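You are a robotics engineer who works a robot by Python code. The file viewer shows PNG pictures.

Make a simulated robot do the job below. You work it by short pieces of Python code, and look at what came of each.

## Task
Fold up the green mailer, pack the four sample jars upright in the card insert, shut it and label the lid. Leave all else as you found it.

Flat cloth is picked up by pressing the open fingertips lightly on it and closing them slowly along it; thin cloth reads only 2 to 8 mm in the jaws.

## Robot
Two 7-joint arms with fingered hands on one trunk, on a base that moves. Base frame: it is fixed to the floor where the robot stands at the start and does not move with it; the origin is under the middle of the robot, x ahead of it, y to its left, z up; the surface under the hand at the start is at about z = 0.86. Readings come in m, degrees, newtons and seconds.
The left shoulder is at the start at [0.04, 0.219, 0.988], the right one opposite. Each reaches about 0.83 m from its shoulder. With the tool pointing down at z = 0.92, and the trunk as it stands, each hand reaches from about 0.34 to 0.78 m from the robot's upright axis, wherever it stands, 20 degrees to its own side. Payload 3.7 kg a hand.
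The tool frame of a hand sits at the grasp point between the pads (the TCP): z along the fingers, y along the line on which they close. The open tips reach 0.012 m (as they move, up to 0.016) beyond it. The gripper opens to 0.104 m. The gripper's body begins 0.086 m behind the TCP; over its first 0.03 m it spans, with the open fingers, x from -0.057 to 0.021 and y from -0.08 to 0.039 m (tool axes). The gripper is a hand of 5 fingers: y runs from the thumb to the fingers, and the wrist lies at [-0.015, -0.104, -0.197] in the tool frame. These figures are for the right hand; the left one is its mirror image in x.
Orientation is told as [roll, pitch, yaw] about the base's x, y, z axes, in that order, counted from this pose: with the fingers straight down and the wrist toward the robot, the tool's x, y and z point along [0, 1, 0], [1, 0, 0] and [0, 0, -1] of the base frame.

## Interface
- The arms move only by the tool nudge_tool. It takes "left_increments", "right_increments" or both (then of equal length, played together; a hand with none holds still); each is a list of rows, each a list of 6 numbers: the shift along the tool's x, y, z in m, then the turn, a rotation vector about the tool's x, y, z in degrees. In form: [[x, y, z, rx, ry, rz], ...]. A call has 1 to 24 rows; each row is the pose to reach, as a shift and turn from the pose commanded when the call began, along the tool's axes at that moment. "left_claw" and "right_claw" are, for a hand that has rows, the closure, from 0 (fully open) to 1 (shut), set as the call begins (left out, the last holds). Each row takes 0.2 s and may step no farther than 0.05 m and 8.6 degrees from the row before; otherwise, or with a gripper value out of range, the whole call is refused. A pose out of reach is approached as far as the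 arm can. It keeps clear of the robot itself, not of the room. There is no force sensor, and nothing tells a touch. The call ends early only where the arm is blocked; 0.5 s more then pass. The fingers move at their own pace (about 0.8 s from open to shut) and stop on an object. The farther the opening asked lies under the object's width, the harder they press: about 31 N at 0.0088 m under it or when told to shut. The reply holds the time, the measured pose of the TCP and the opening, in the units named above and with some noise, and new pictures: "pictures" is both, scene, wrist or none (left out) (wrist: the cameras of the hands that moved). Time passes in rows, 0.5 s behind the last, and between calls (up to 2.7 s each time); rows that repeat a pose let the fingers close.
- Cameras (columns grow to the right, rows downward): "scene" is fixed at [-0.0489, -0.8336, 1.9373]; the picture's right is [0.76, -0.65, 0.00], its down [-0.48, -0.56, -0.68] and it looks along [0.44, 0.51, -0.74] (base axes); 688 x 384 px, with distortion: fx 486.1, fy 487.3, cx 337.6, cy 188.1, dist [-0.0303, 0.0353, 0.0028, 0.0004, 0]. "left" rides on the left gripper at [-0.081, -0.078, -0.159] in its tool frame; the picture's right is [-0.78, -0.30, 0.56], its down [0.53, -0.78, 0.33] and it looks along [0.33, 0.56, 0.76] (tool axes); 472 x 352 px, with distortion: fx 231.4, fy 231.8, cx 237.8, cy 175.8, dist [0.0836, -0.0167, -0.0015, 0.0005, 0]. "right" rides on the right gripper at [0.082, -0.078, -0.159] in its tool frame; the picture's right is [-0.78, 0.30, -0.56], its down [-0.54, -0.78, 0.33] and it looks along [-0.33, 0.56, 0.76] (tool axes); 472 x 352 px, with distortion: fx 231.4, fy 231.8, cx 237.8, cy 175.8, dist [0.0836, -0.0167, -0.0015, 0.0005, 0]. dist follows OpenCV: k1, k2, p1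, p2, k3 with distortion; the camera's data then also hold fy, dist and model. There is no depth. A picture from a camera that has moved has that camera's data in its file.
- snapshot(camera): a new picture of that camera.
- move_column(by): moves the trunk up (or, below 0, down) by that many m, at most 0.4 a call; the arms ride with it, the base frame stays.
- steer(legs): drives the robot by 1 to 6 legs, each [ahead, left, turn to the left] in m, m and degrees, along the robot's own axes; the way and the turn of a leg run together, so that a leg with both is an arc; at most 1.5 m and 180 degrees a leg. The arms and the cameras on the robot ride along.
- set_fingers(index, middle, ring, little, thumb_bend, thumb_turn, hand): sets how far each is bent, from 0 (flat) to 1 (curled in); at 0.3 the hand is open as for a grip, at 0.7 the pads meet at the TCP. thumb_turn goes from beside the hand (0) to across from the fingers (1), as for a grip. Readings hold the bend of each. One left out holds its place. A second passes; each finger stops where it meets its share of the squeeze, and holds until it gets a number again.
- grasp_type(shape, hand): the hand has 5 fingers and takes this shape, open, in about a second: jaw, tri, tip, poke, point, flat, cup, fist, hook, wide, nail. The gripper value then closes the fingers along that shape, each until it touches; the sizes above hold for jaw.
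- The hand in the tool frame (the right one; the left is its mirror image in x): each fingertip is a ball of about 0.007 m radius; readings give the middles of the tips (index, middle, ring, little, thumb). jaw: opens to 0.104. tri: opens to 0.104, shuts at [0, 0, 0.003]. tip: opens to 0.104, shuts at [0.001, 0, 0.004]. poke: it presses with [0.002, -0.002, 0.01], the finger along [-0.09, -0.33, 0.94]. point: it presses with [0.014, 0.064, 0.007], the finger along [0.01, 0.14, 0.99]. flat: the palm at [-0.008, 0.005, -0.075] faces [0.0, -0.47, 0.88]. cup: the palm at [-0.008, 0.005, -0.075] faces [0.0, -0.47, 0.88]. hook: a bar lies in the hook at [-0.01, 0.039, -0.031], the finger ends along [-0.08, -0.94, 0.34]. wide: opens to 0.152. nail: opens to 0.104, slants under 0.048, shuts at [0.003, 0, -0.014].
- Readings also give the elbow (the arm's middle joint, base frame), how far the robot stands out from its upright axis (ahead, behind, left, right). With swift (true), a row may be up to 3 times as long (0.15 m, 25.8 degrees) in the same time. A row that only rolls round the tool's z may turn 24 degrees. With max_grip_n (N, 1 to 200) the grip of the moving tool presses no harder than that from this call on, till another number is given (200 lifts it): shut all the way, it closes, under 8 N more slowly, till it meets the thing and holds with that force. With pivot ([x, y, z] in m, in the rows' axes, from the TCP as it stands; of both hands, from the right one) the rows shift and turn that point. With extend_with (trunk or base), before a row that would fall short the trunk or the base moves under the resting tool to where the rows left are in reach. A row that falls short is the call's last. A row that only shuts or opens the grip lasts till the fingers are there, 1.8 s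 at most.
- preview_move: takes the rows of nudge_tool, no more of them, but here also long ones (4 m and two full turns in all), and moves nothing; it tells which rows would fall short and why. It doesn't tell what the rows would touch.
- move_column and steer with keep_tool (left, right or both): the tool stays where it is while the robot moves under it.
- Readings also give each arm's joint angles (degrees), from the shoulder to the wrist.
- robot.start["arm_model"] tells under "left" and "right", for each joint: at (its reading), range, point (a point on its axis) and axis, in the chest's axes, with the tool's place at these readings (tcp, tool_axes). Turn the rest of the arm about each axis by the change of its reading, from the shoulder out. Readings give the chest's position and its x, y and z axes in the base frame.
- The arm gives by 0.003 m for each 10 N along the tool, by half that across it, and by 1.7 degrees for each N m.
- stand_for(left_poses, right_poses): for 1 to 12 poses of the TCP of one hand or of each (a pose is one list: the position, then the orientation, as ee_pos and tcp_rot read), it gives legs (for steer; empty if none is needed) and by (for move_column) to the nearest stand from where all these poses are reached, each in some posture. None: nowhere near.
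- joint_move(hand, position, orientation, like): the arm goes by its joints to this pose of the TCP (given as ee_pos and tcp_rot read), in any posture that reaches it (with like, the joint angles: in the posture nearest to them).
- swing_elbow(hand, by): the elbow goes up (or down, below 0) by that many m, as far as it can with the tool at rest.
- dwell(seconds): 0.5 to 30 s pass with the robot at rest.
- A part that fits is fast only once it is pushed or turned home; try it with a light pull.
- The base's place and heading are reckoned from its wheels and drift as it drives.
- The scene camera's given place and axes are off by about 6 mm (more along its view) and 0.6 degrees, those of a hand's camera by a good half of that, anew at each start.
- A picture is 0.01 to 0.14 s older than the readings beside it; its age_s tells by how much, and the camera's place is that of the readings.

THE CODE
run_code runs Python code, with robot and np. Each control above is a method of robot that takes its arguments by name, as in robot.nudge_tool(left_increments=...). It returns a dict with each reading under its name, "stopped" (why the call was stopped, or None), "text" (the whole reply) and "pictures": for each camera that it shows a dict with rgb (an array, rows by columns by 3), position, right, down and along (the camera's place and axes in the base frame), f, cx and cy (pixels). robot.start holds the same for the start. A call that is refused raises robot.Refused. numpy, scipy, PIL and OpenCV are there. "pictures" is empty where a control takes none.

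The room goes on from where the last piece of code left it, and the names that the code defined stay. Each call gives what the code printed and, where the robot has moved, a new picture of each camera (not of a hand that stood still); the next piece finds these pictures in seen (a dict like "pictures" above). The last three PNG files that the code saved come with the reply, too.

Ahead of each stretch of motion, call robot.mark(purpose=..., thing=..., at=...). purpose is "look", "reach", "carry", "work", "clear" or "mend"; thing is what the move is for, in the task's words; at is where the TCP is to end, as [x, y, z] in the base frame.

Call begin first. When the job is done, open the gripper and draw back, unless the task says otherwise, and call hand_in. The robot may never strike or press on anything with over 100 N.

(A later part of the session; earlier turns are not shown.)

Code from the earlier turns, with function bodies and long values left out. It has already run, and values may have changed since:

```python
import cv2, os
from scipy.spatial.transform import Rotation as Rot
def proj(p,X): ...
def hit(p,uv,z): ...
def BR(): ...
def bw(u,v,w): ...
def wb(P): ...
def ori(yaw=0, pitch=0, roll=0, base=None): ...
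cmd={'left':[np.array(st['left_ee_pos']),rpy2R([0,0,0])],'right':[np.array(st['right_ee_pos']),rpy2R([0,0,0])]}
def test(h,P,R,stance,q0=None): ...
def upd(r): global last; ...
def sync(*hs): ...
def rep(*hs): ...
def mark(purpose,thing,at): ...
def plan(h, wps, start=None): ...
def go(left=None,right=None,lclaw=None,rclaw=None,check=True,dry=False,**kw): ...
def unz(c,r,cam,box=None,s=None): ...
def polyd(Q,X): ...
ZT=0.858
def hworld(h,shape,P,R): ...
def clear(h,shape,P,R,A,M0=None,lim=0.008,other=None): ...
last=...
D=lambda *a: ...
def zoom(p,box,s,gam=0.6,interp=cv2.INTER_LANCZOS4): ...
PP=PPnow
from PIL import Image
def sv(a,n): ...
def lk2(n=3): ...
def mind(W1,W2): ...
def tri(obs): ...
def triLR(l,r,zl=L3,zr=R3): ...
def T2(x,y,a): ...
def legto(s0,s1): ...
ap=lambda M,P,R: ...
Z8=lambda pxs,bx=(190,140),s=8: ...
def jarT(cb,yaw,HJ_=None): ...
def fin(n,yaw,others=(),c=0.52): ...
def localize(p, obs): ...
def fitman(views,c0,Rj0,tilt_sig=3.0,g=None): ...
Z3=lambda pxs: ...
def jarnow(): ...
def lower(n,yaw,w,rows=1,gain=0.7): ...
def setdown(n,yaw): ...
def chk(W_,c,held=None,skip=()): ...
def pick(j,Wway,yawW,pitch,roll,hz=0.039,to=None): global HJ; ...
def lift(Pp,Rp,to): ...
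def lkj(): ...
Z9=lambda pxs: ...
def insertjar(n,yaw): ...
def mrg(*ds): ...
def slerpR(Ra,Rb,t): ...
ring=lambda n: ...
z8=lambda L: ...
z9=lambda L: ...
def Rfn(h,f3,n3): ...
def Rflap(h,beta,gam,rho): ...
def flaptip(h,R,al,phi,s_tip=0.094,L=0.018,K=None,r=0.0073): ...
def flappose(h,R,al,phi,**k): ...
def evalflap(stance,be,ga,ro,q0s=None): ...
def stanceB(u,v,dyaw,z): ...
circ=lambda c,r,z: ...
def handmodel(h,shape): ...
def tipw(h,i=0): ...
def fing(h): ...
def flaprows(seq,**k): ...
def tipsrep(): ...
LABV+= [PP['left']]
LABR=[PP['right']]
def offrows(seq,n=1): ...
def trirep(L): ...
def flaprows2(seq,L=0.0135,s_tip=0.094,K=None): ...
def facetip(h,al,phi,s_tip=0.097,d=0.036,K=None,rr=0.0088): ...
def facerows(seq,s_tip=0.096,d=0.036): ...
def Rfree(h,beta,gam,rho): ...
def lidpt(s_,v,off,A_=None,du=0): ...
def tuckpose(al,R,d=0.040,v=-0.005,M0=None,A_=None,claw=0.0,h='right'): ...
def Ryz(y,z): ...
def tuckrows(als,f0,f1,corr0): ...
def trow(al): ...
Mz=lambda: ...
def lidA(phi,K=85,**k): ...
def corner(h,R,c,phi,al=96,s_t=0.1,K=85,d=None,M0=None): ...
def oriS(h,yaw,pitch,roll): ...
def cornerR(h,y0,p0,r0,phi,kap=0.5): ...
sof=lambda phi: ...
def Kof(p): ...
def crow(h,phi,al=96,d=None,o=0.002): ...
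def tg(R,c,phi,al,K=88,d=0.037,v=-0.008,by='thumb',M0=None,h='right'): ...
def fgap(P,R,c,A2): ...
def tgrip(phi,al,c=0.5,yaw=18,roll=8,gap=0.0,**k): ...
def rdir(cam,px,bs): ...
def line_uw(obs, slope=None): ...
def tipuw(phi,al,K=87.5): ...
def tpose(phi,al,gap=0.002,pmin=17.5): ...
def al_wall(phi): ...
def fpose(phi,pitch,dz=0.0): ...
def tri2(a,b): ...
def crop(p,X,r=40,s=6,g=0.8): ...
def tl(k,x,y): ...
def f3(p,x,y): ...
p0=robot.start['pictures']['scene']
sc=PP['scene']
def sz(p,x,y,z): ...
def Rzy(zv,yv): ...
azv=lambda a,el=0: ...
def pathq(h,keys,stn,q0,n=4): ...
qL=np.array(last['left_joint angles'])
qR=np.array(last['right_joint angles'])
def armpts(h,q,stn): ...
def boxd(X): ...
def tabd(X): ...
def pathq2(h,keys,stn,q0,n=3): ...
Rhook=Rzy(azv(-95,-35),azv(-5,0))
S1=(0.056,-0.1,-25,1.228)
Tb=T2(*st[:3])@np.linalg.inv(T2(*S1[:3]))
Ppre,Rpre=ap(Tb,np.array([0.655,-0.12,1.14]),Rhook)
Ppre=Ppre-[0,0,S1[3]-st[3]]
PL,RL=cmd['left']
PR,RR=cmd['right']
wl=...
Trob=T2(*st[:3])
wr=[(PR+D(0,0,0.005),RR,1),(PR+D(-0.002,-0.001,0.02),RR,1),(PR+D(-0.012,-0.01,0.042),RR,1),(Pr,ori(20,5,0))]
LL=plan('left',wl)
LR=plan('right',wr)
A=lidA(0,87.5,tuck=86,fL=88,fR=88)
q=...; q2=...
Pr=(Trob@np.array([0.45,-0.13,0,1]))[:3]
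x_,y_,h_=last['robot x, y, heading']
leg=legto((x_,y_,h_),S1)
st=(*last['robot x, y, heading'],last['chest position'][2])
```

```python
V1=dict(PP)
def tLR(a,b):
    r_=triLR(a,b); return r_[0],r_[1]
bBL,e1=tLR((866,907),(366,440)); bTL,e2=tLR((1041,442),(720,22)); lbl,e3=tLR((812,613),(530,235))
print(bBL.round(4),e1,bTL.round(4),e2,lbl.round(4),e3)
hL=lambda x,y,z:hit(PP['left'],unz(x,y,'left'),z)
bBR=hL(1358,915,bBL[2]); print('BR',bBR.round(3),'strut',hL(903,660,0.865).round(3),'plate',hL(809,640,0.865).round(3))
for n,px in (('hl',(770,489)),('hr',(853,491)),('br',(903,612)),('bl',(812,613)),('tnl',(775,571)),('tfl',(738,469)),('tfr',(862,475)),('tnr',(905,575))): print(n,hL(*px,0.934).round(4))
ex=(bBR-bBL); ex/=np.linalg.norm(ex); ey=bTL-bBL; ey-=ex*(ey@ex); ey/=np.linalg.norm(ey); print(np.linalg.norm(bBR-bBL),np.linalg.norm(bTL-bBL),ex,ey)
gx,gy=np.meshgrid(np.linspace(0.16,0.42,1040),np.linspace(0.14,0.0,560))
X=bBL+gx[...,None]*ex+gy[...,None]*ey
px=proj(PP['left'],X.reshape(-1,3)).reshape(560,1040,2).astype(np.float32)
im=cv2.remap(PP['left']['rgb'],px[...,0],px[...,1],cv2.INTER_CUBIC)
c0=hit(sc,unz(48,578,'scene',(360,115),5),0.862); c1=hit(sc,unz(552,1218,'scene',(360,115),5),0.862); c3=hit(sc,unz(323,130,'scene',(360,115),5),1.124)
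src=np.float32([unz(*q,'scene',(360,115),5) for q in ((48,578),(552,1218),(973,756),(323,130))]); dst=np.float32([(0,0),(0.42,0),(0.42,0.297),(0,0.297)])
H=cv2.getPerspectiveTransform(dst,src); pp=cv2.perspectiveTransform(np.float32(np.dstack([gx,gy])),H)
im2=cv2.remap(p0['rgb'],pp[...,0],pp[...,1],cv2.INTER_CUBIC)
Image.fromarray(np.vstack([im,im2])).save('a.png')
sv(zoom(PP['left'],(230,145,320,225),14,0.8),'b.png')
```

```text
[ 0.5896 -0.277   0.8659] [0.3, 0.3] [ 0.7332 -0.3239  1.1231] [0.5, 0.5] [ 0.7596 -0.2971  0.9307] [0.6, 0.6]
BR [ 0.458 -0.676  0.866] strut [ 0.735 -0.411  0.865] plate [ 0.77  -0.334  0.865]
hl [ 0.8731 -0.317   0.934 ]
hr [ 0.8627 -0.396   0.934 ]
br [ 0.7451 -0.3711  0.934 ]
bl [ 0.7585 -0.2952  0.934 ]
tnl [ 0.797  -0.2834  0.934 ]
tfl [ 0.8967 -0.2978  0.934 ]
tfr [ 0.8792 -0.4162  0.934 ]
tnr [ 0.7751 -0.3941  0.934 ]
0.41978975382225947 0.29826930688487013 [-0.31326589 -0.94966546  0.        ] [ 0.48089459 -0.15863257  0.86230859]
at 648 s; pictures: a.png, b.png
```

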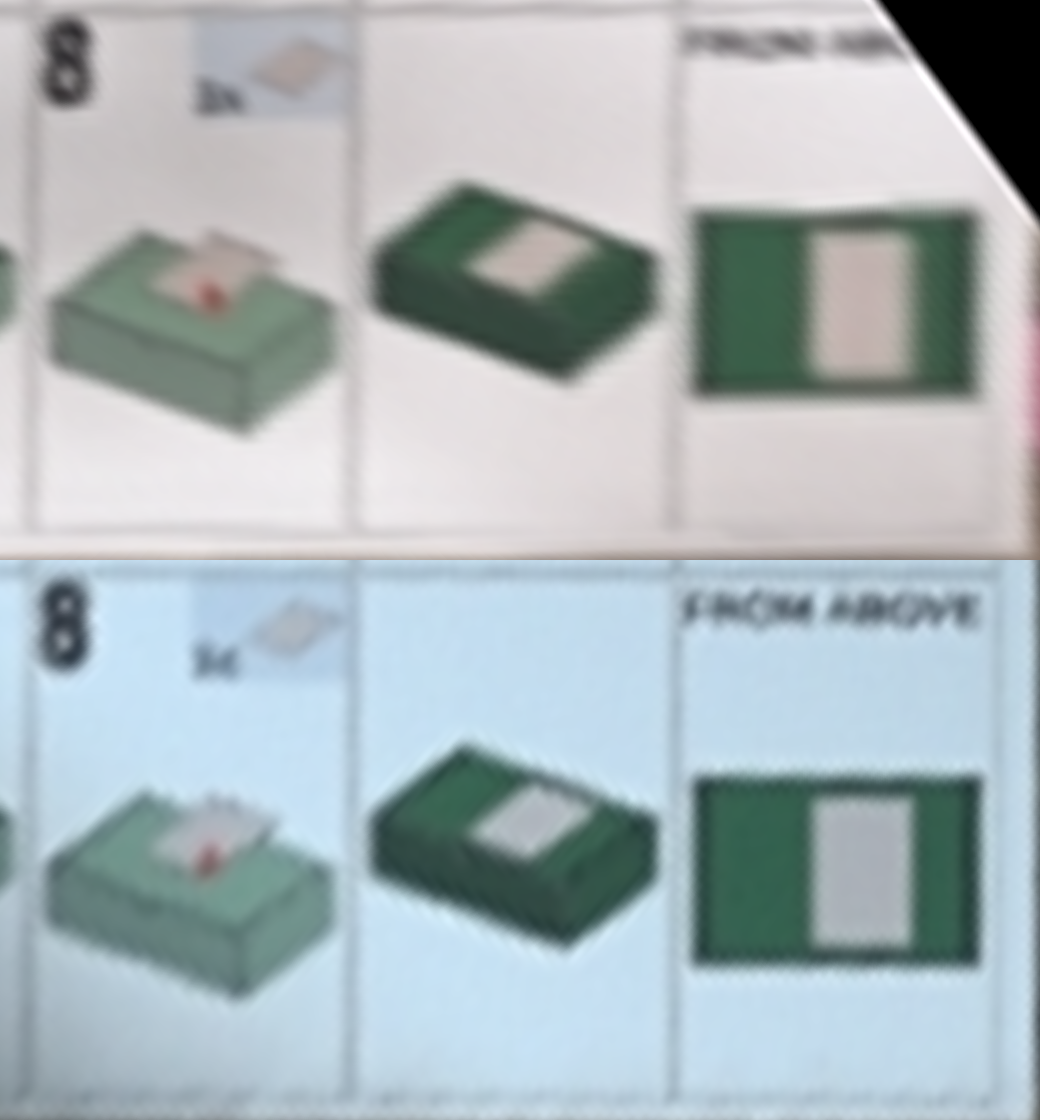

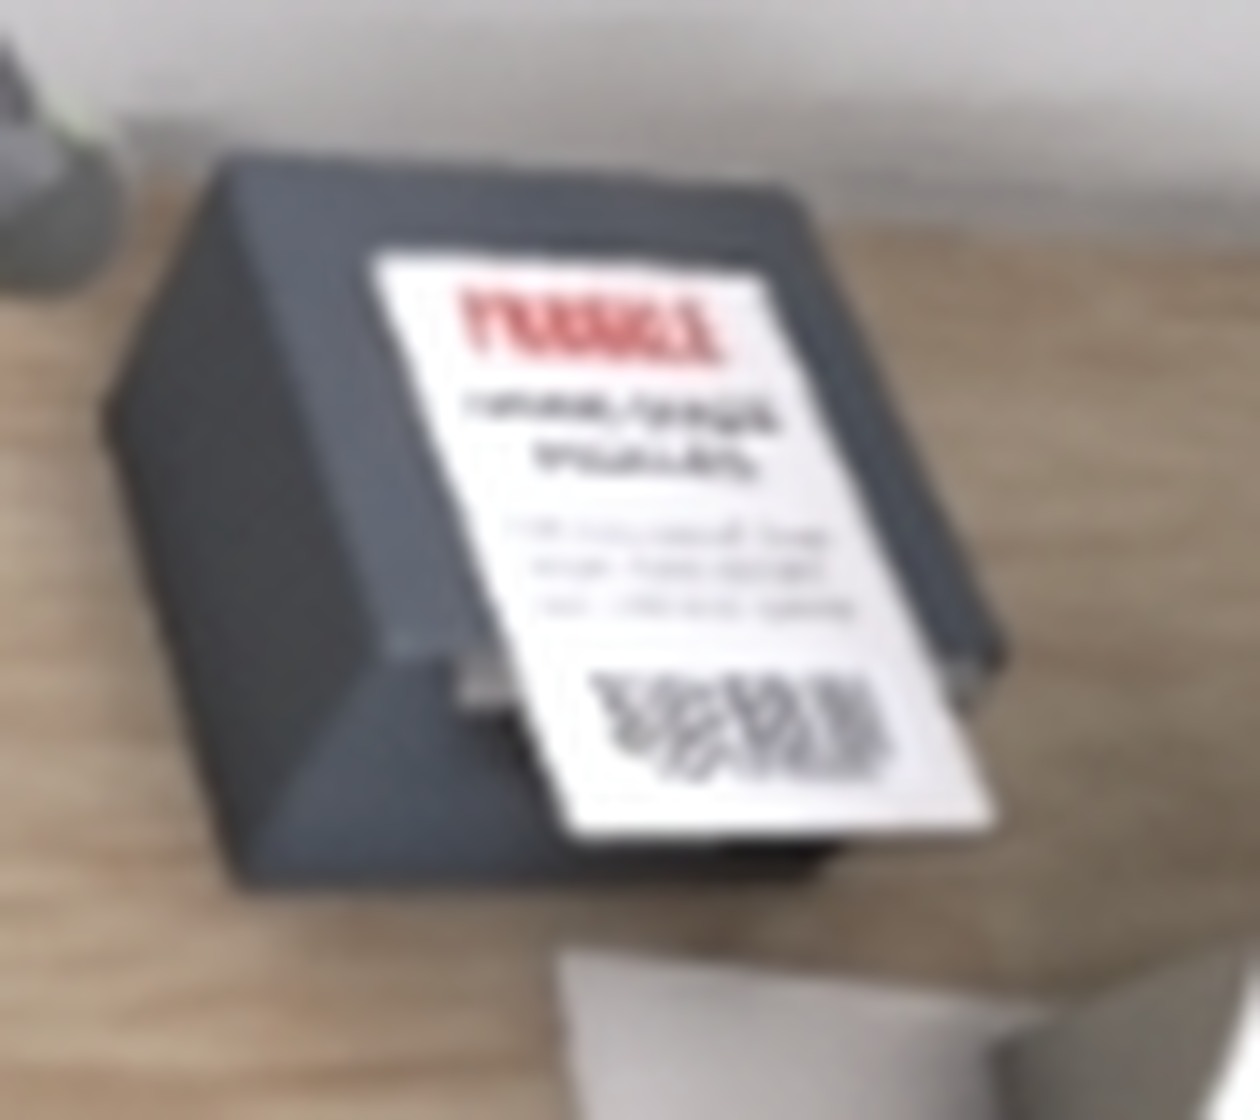

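```python
nb=np.cross(ex,ey); nb*=np.sign(nb[0]); print(nb)
def boardpolys(dl=np.zeros(3)):
    f=lambda X:X+dl*(1-((X-bBL)@ex)/0.42)
    Q=[bBL,bBL+0.42*ex,bTL+0.42*ex,bTL]; Q=np.array([f(q+0.0015*nb) for q in Q])
    s0=np.array([0.735,-0.411,0.865]); d=((s0-bBL)@ex)*ex
    S=np.array([f(bBL+d),f(s0),f(bBL+d+0.2*ey)])
    pl=np.array([0.77,-0.334,0.865]); F=np.array([f(bBL),f(pl),f(pl+0.42*ex),f(bBL+0.42*ex)])
    return {'board':Q,'strut':S,'foot':F}
def boxfaces(c,ax,half,name):
    o={}
    for i in range(3):
        for s in (-1,1):
            j,k=[m for m in range(3) if m!=i]
            o[name+'%d%s'%(i,'+' if s>0 else '-')]=np.array([c+s*half[i]*ax[:,i]+a*half[j]*ax[:,j]+b*half[k]*ax[:,k] for a,b in((-1,-1),(1,-1),(1,1),(-1,1))])
    return o
def clr2(h,shape,P,R,polys,lim=0.01):
    out=[]
    for k,v in hworld(h,shape,P,R).items():
        for n,Q in polys.items():
            d=polyd(Q,v[:,:3])-v[:,3]; j=d.argmin()
            if d[j]<lim: out.append((round(float(d[j])*1000),k+str(j),n))
        d=v[:,2]-v[:,3]-ZT; j=d.argmin()
        if d[j]<lim: out.append((round(float(d[j])*1000),k+str(j),'table'))
    return sorted(out)
Rz10=Rot.from_euler('z',-10,degrees=True).as_matrix()
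DISP=boxfaces(np.array([0.837,-0.348,0.896]),Rz10,(0.053,0.058,0.037),'disp')
BOXF=boxfaces(bw(0,0,0.035),BR(),(0.078,0.11,0.037),'box')
qL=np.array(last['left_joint angles'])
Rhook=Rzy(azv(-100,-33),azv(-10,-8))
hm=handmodel('left',('tri',0.7)); it=hm['index'][-1,:3]
Xc=bBL+0.088*ey+0.014*ex+nb*(0.003+0.0072+0.006)
Phook=Xc-Rhook@it; print(Phook.round(4))
Pin=Phook-Rhook[:,2]*0.04
DL=np.array([-0.050,0.003,0])
wl=[(Pin,Rhook,0.04),(Phook,Rhook,0.014)]
q=qL.copy()
for P,R in plan('left',wl):
    q,e,mg,el=test('left',P,R,st,q); X=armpts('left',q,st)
    print(P.round(3),clr2('left',('tri',0.7),P,R,{**boardpolys(),**DISP,**BOXF},0.015),round(mg),round(min(boxd(X),tabd(X)),3))
P=Phook+DL*1.15; q,e,mg,el=test('left',P,Rhook,st,q); X=armpts('left',q,st); print(clr2('left',('tri',0.7),P,Rhook,{**boardpolys(DL),**DISP,**BOXF},0.015),mg,boxd(X),q.round())
go(left=wl,dry=True);
```

```text
[ 0.81890468 -0.27013187 -0.50638315]
[ 0.6199 -0.2976  0.9342]
[ 0.654 -0.125  1.114] [] 34 0.251
[ 0.649 -0.148  1.087] [] 34 0.225
[ 0.645 -0.172  1.061] [] 36 0.198
[ 0.64  -0.195  1.035] [] 38 0.17
[ 0.635 -0.218  1.009] [] 40 0.143
[ 0.63  -0.241  0.982] [] 44 0.119
[ 0.626 -0.265  0.956] [(12, 'index11', 'board')] 48 0.097
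[ 0.624 -0.276  0.949] [(2, 'index11', 'board'), (12, 'middle11', 'board')] 50 0.089
[ 0.622 -0.287  0.941] [(2, 'index10', 'board'), (8, 'middle11', 'board')] 48 0.082
[ 0.62  -0.298  0.934] [(7, 'index8', 'board'), (12, 'middle10', 'board')] 46 0.076
[(0, 'index11', 'board'), (5, 'middle11', 'board')] 41.097076121746085 0.07865747193631949 [ 23.  22. -34. 103.  24. -49.  82.]
10 rows every row is in reach
left fingertips at the last pose, as now bent (base frame): [[0.673, -0.314, 0.933], [0.673, -0.304, 0.918], [0.62, -0.24, 0.943], [0.62, -0.228, 0.937], [0.565, -0.296, 0.936]]
at 648 s; pictures: scene
```

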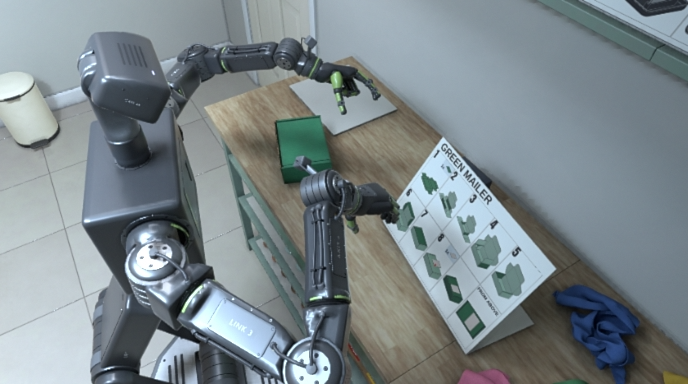

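```python
Phook=Phook+np.array([0.003,0,0]); Pin=Phook-0.04*ex+np.array([0.004,0,0.008])
wl=[(Pin,Rhook,0.04),(Phook,Rhook,0.014)]
for P,R in plan('left',wl)[-5:]: print(P.round(3),clr2('left',('tri',0.7),P,R,{**boardpolys(),**DISP,**BOXF},0.02))
gapx=[d for d in np.arange(0,0.03,0.0005) if clr2('left',('tri',0.7),Phook-[d,0,0],Rhook,{'b':boardpolys()['board']},0.0012)][0]; print(gapx)
Pend=Phook+DL-[gapx,0,0]
wl+=[(Phook-[gapx,0,0],Rhook,2),(Pend,Rhook,0.009)]
mark('mend','instruction board (pushed earlier; put it back)',Pend)
go(left=wl,lclaw=0.7)
lk2(3)
sv(zoom(PP['scene'],(360,115,570,370),5,1.0),'c.png')
```

```text
[ 0.639 -0.26   0.942] []
[ 0.635 -0.269  0.94 ] [(17, 'index11', 'board'), (18, 'thumb15', 'board')]
[ 0.631 -0.279  0.938] [(11, 'index11', 'board'), (15, 'thumb15', 'board'), (19, 'middle11', 'board')]
[ 0.627 -0.288  0.936] [(10, 'index10', 'board'), (15, 'middle11', 'board'), (15, 'thumb15', 'board')]
[ 0.623 -0.298  0.934] [(9, 'index8', 'board'), (14, 'middle10', 'board'), (14, 'thumb15', 'board')]
0.01
left tcp [ 0.5628 -0.2953  0.9308] box [ 0.1804 -0.3216  0.0697] err mm [ 0.3 -0.7 -3.4] deg [0.3 0.1 0.1] gap 0.0308 bend [0.58, 0.58, 0.95, 0.96, 0.59, 1.0] q [ 32  31 -49 104  21 -45 100]
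at 653 s; pictures: scene, right, left, a.png, b.png, c.png
```

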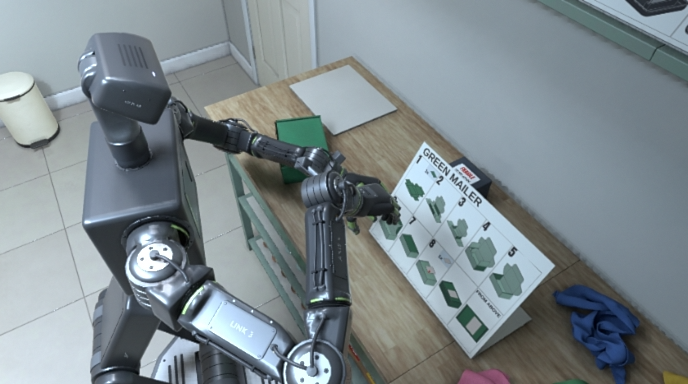

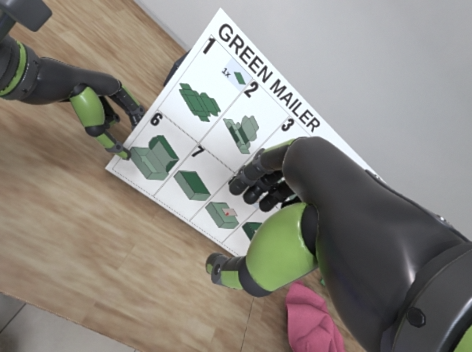

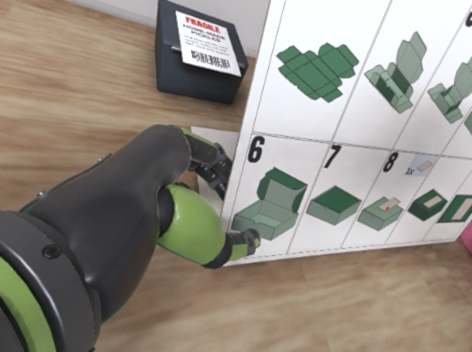

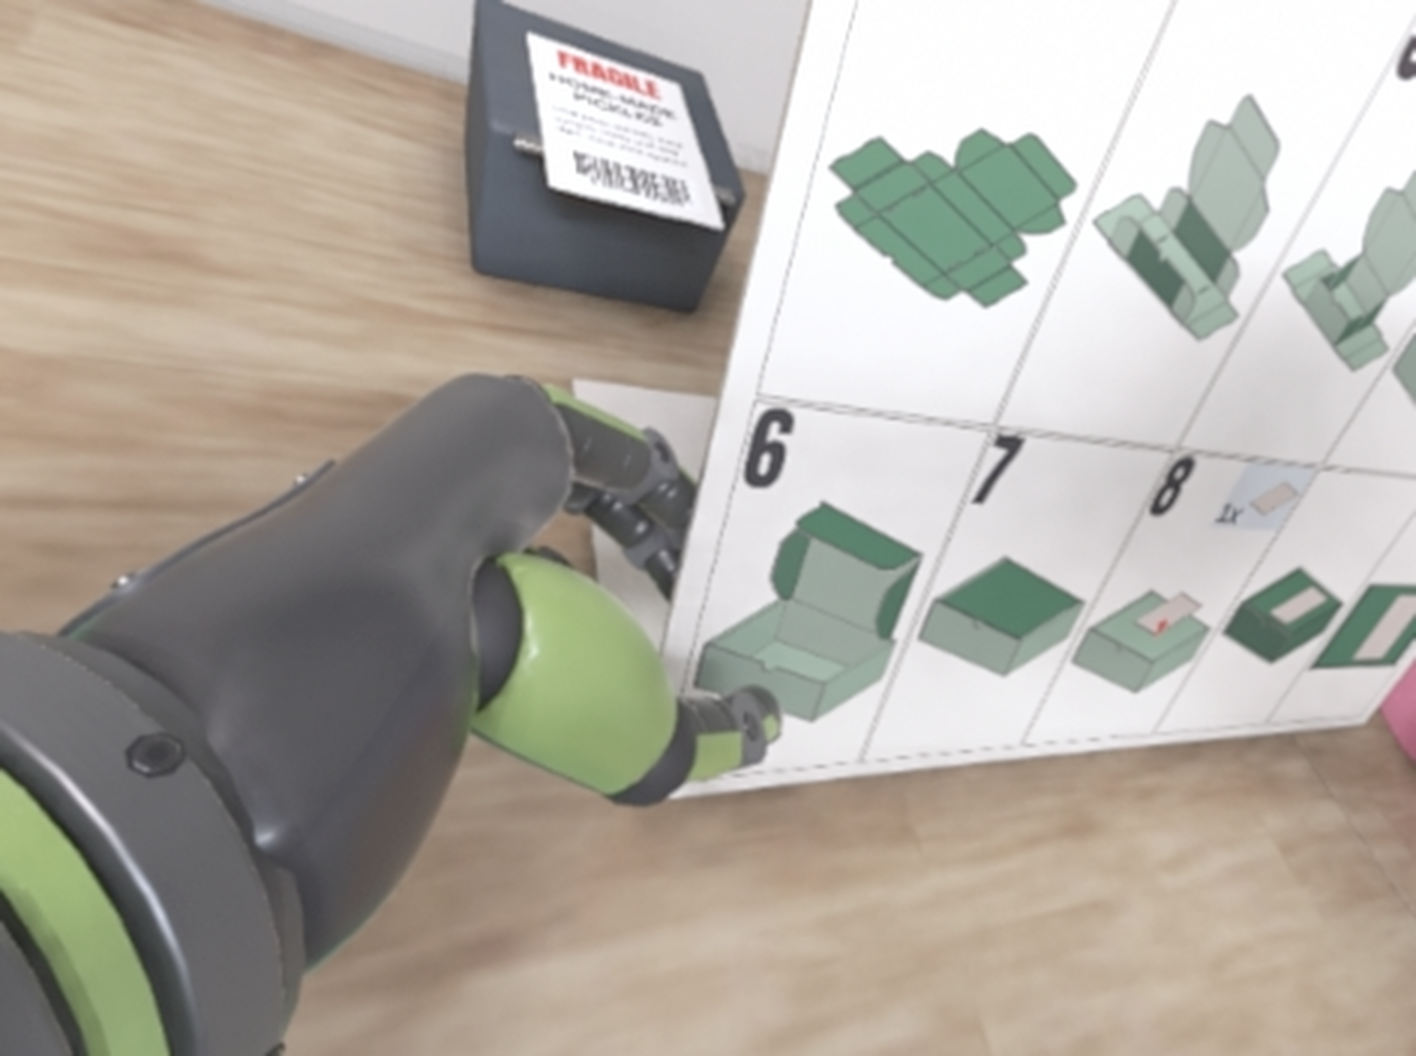

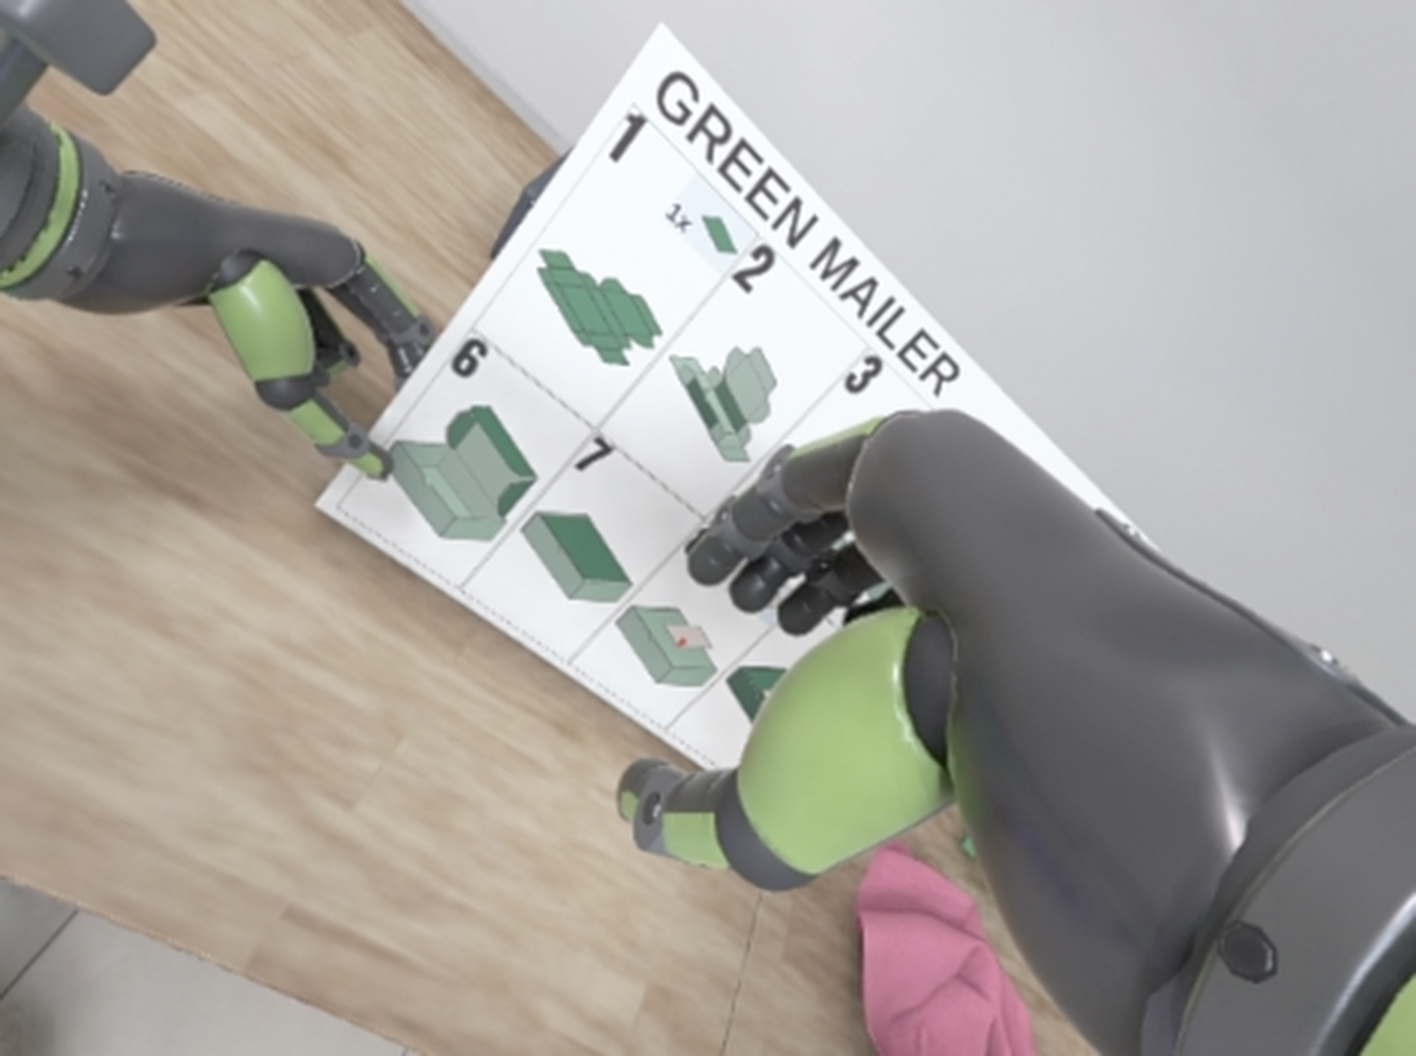

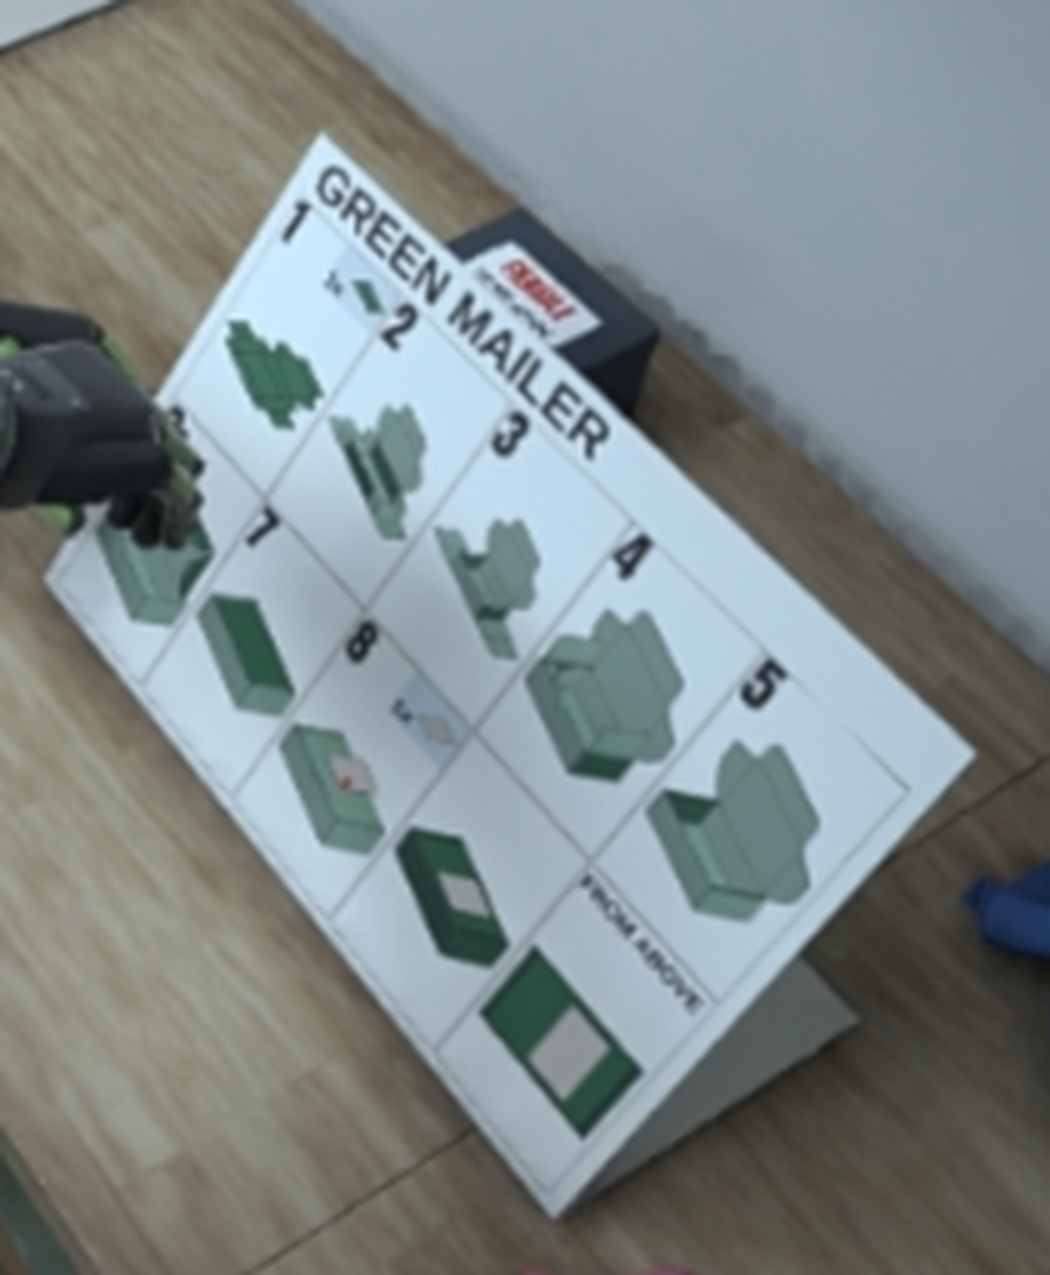

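```python
V2=dict(PP)
sv(zoom(PP['left'],(150,0,260,110),11,0.8),'a.png')
def corners_fit(p,c0,th=0.5):
    # refine white quad by fitting its four edges
    g=p['rgb'].astype(np.float32).min(2); c0=np.array(c0,float); Ls=[]
    from scipy.ndimage import map_coordinates
    cen=c0.mean(0)
    for i in range(4):
        a,b=c0[i],c0[(i+1)%4]; t=(b-a)/np.linalg.norm(b-a); n=np.array([t[1],-t[0]]); n*=np.sign(n@(a-cen)); pts=[]
        for f in np.linspace(0.12,0.88,15):
            s=np.linspace(-1.8,2.5,44); X=a+(b-a)*f+s[:,None]*n; v=map_coordinates(g,[X[:,1],X[:,0]],order=1)
            d=-np.gradient(v); d=np.maximum(d,0)**2; pts.append(a+(b-a)*f+n*(s@d/d.sum()))
        pts=np.array(pts); m=pts.mean(0); tt=np.linalg.svd(pts-m)[2][0]; Ls.append((m,tt))
    out=[]
    for i in range(4):
        (m1,t1),(m2,t2)=Ls[i-1],Ls[i]; s=np.linalg.solve(np.c_[t1,-t2],m2-m1); out.append(m1+s[0]*t1)
    return np.array(out)
u3=lambda L:[unz(x,y,'left') for x,y in L]
C1=corners_fit(V1['left'],u3([(770,489),(853,491),(903,612),(812,613)])); C2=corners_fit(V2['left'],u3([(527,32),(675,82),(723,229),(548,188)]))
print(((C1+0.5)*3-0.5).round(),((C2+0.5)*3-0.5).round())
LQ=[]
for i,n in enumerate(('hl','hr','br','bl')):
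    r_=tri([(V1['left'],C1[i]),(V2['left'],C2[i])]); LQ.append(r_[0]); print(n,r_[0].round(4),r_[1])
LQ=np.array(LQ); print([round(np.linalg.norm(LQ[i]-LQ[i-1]),4) for i in range(4)])
```

```text
[[769. 488.]
 [852. 493.]
 [904. 612.]
 [812. 613.]] [[526.  31.]
 [678.  83.]
 [725. 229.]
 [549. 187.]]
hl [ 0.8755 -0.3182  0.9322] [0.3, 0.3]
hr [ 0.8605 -0.3933  0.9336] [0.2, 0.2]
br [ 0.7455 -0.3732  0.933 ] [0.0, 0.0]
bl [ 0.7594 -0.2973  0.9318] [0.3, 0.3]
[np.float64(0.118), np.float64(0.0766), np.float64(0.1167), np.float64(0.0771)]
at 653 s; pictures: a.png
```

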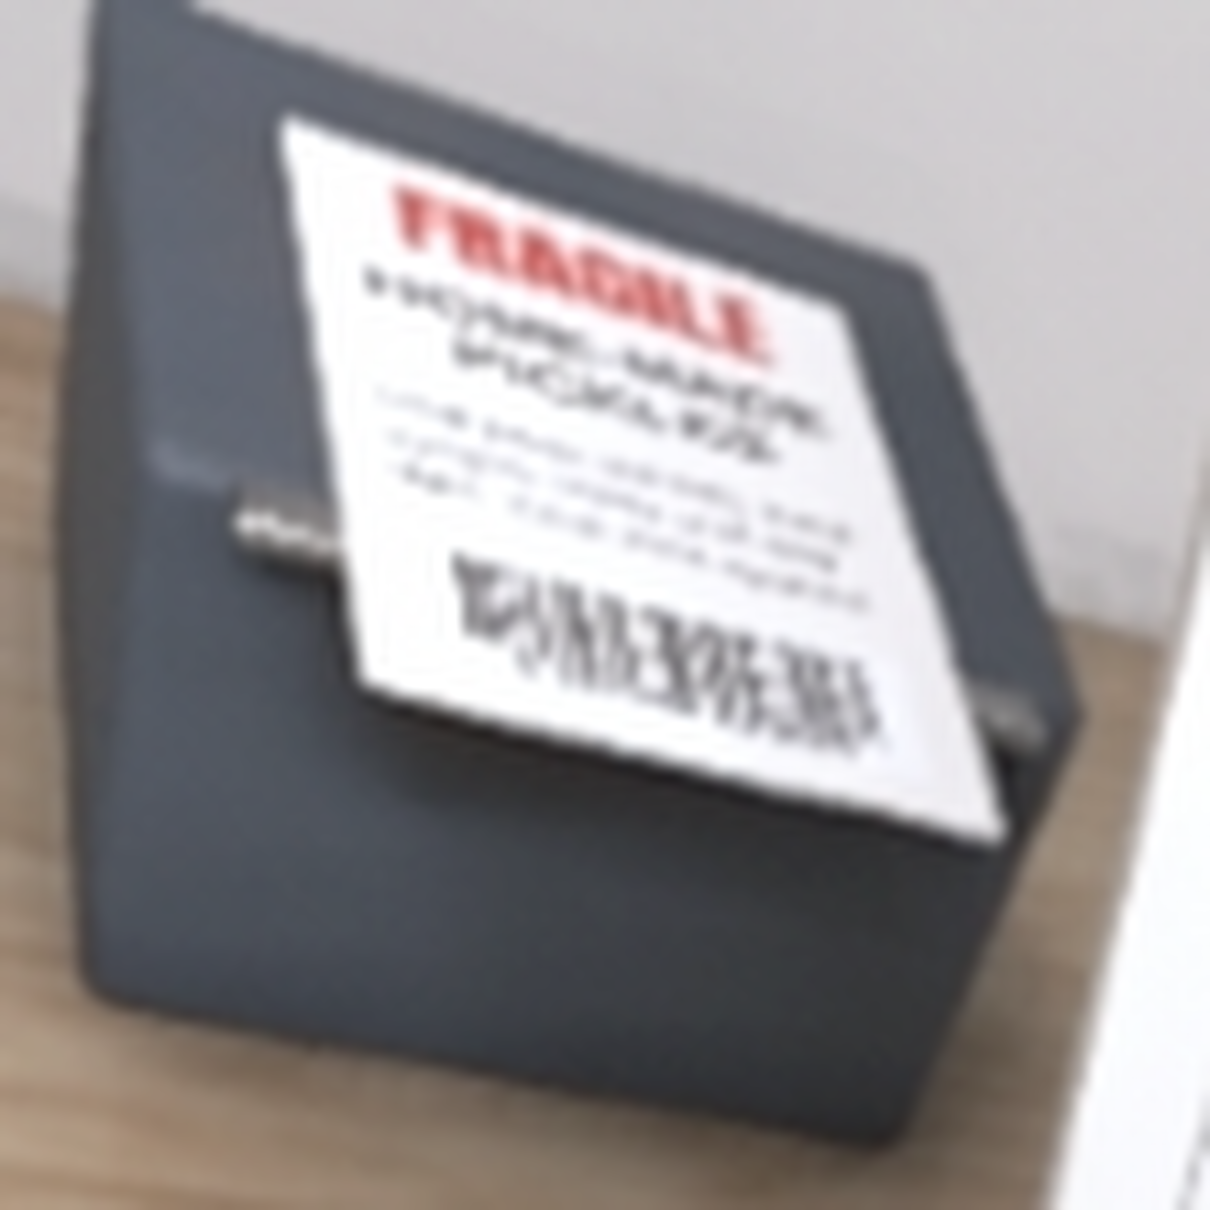

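```python
la=(LQ[0]-LQ[3]+LQ[1]-LQ[2]); la[2]=0; la/=np.linalg.norm(la); lb=np.cross(la,[0,0,1.]); LAZ=np.degrees(np.arctan2(la[1],la[0])); L0=LQ[3].copy(); L0[2]=0.9322
lab=lambda X:np.array([(X-L0)@la,(X-L0)@lb,X[2]-L0[2]])
for n,px,z in (('bar front',(240,530),0.929),('bar back',(238,495),0.932),('disp corner',(150,460),0.931),('disp bottom',(88,992),0.861)): print(n,lab(hit(V2['left'],unz(*px,'left',(150,0),11),z)).round(4))
LAX=np.c_[la,-lb,[0,0,1.]]
DISP=boxfaces(L0+la*(0.037+0.052)+lb*0.0385+[0,0,-0.0375],LAX,(0.052,0.058,0.037),'disp')
DISP.update(boxfaces(L0+la*0.0325+lb*0.0385+[0,0,-0.0035],LAX,(0.0045,0.048,0.003),'bar'))
BP=boardpolys(np.array([-0.052,0.003,0]))
qL=np.array(last['left_joint angles'])
th1=handmodel('left',('tri',1.0))['thumb'][-1,:3]
def pick(psi,a=0.012,b=0.02,el=0.0):
    R=Rzy(azv(LAZ-psi,el),(0,0,-1)); X=L0+a*la+b*lb
    return X-R@np.array([th1[0],-0.0005,th1[2]]),R
for psi in (25,30,35,40,45,50):
    P,R=pick(psi); q,e,mg,el=test('left',P,R,st,[43,-5,7,62,25,-63,137]); X=armpts('left',q,st)
    dB=min(polyd(BP['board'],X))
    print(psi,P.round(3),round(mg),round(e,4),q.round(),round(dB,3),round(boxd(X),3),clr2('left',('tri',0.7),P,R,{**BP,**BOXF},0.03)[:3],clr2('left',('tri',0.7),P-0.035*R[:,2],R,BP,0.03)[:2],clr2('left',('tri',1.0),P,R,DISP,0.006)[:2])
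```

```text
bar front [ 0.0287 -0.0103 -0.0032]
bar back [ 0.03   -0.0108 -0.0002]
disp corner [ 0.0338 -0.0198 -0.0012]
disp bottom [ 0.0336 -0.0201 -0.0712]
25 [ 0.763 -0.316  0.932] 0 0.003 [ 41. -23.  19.  61. -14. -46. 161.] 0.095 0.171 [(22, 'wrist0', 'board'), (24, 'palm15', 'foot'), (26, 'palm19', 'board')] [(19, 'palm19', 'board'), (27, 'index4', 'table')] [(5, 'index11', 'bar0-'), (5, 'index11', 'bar2-')]
30 [ 0.763 -0.315  0.932] 3 0.0 [ 41. -20.  17.  61.  -6. -48. 154.] 0.106 0.159 [(26, 'palm15', 'foot'), (27, 'index4', 'table'), (27, 'middle4', 'table')] [(27, 'index4', 'table'), (27, 'middle4', 'table')] [(5, 'index11', 'bar0-'), (5, 'index11', 'bar2-')]
35 [ 0.763 -0.315  0.932] 6 0.0 [ 41. -17.  15.  61.   2. -51. 149.] 0.118 0.145 [(27, 'index4', 'table'), (27, 'middle4', 'table'), (29, 'palm0', 'table')] [(27, 'index4', 'table'), (27, 'middle4', 'table')] [(5, 'index11', 'bar0-'), (5, 'index11', 'bar2-')]
40 [ 0.764 -0.315  0.932] 10 0.0 [ 41. -13.  12.  59.  10. -53. 144.] 0.13 0.131 [(27, 'index4', 'table'), (27, 'middle4', 'table'), (29, 'palm0', 'table')] [(27, 'index4', 'table'), (27, 'middle4', 'table')] [(4, 'index11', 'bar0-'), (4, 'index11', 'bar2-')]
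45 [ 0.764 -0.314  0.932] 13 0.0 [ 42. -10.  10.  57.  18. -55. 139.] 0.143 0.12 [(27, 'index4', 'table'), (27, 'middle4', 'table'), (29, 'palm0', 'table')] [(27, 'index4', 'table'), (27, 'middle4', 'table')] [(4, 'index11', 'bar0-'), (4, 'index11', 'bar2-')]
50 [ 0.765 -0.314  0.932] 17 0.0 [ 44.  -6.   7.  54.  26. -56. 135.] 0.155 0.112 [(27, 'index4', 'table'), (27, 'middle4', 'table'), (29, 'palm0', 'table')] [(27, 'index4', 'table'), (27, 'middle4', 'table')] [(4, 'index11', 'bar0-'), (4, 'index11', 'bar2-')]
at 653 s; pictures: none, as the robot has not moved
```

```python
PSI=43; Ppick,Rpick=pick(PSI); Ppp=Ppick-0.035*Rpick[:,2]
P0,R0=cmd['left']
wl=[(P0+[0.010,0.004,0.002],R0,1),(P0+[0.018,0.022,0.004],R0,1),(P0+[0.030,0.045,0.008],slerpR(R0,Rpick,0.06),1),(np.array([0.675,-0.238,0.952]),slerpR(R0,Rpick,0.55)),(Ppp-0.016*Rpick[:,2]+[0,0,0.004],slerpR(R0,Rpick,0.92)),(Ppp,Rpick,1)]
q=qL.copy()
for P,R in plan('left',wl):
    q,e,mg,el=test('left',P,R,st,q); X=armpts('left',q,st)
    print(P.round(3),clr2('left',('tri',0.7),P,R,{**BP,**DISP,**BOXF,'label':LQ},0.022)[:3],round(mg),round(min(boxd(X),tabd(X)),3),round(mind(hworld('left',('tri',0.7),P,R),hworld('right',0.5,*cmd['right'])),2))
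print(q.round())
go(left=wl+[(Ppick,Rpick,3)],dry=True);
```

```text
[ 0.573 -0.291  0.936] [(8, 'index11', 'board'), (14, 'middle11', 'board'), (16, 'thumb15', 'board')] 42 0.083 0.18
[ 0.581 -0.273  0.938] [(13, 'index11', 'board'), (15, 'thumb15', 'board'), (22, 'middle11', 'board')] 42 0.083 0.2
[ 0.593 -0.25   0.942] [] 41 0.084 0.23
[ 0.603 -0.248  0.943] [] 42 0.078 0.24
[ 0.613 -0.247  0.945] [] 43 0.073 0.24
[ 0.624 -0.245  0.946] [] 43 0.069 0.25
[ 0.634 -0.244  0.947] [] 40 0.066 0.25
[ 0.644 -0.242  0.948] [] 38 0.064 0.26
[ 0.654 -0.241  0.95 ] [] 36 0.063 0.27
[ 0.665 -0.239  0.951] [] 34 0.063 0.27
[ 0.675 -0.238  0.952] [] 32 0.064 0.28
[ 0.685 -0.244  0.949] [] 29 0.067 0.29
[ 0.694 -0.25   0.947] [] 26 0.069 0.28
[ 0.704 -0.256  0.944] [] 24 0.073 0.28
[ 0.714 -0.262  0.941] [] 21 0.08 0.27
[ 0.724 -0.268  0.938] [] 19 0.089 0.27
[ 0.733 -0.274  0.936] [] 16 0.099 0.26
[ 0.743 -0.286  0.932] [(18, 'index11', 'label'), (20, 'thumb15', 'label')] 13 0.113 0.25
[ 35. -10.  10.  70.  16. -60. 142.]
21 rows every row is in reach
left fingertips at the last pose, as now bent (base frame): [[0.774, -0.314, 0.908], [0.759, -0.325, 0.907], [0.711, -0.287, 0.937], [0.698, -0.288, 0.938], [0.766, -0.319, 0.954]]
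at 653 s; pictures: scene
```

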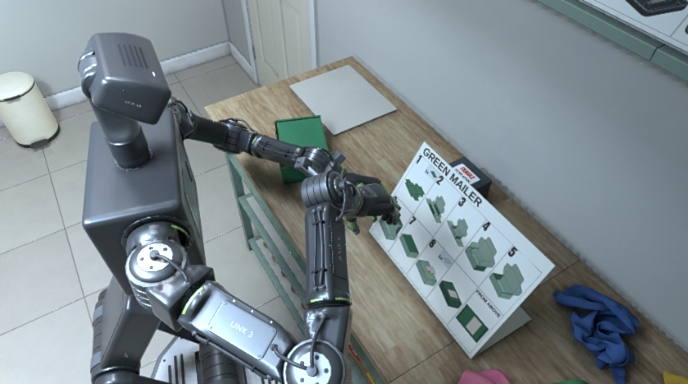

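```python
wl=[(P0+[0.010,0.004,0.003],R0,1),(P0+[0.018,0.022,0.007],R0,1),(P0+[0.030,0.045,0.018],slerpR(R0,Rpick,0.06),1),(np.array([0.655,-0.238,0.985]),slerpR(R0,Rpick,0.42)),(np.array([0.705,-0.252,0.968]),slerpR(R0,Rpick,0.72)),(Ppp-0.012*Rpick[:,2]+[0,0,0.006],slerpR(R0,Rpick,0.93)),(Ppp+[0,0,0.001],Rpick,1)]
q=qL.copy(); m_=[]
for P,R in plan('left',wl):
    q,e,mg,el=test('left',P,R,st,q); X=armpts('left',q,st)
    m_.append((round(boxd(X),3),clr2('left',('tri',0.7),P,R,{**BP,**DISP,**BOXF,'label':LQ},0.02)[:1]))
print(m_)
mark('reach','label',Ppick)
go(left=wl)
lk2(3)
```

```text
[(np.float64(0.084), [(8, 'index11', 'board')]), (np.float64(0.085), [(12, 'index11', 'board')]), (np.float64(0.089), []), (np.float64(0.086), []), (np.float64(0.083), []), (np.float64(0.081), []), (np.float64(0.081), []), (np.float64(0.081), []), (np.float64(0.081), []), (np.float64(0.076), []), (np.float64(0.073), []), (np.float64(0.072), []), (np.float64(0.073), []), (np.float64(0.076), []), (np.float64(0.081), []), (np.float64(0.087), []), (np.float64(0.095), []), (np.float64(0.103), []), (np.float64(0.113), [(17, 'index11', 'label')])]
left tcp [ 0.7438 -0.2892  0.9308] box [ 0.3293 -0.2185  0.0697] err mm [ 2.2 -2.  -1.9] deg [0.3 0.3 0.1] gap 0.0312 bend [0.58, 0.58, 0.95, 0.96, 0.59, 1.0] q [ 36   6 -16  72  29 -53 163]
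at 657 s; pictures: scene, left, a.png, b.png, c.png
```

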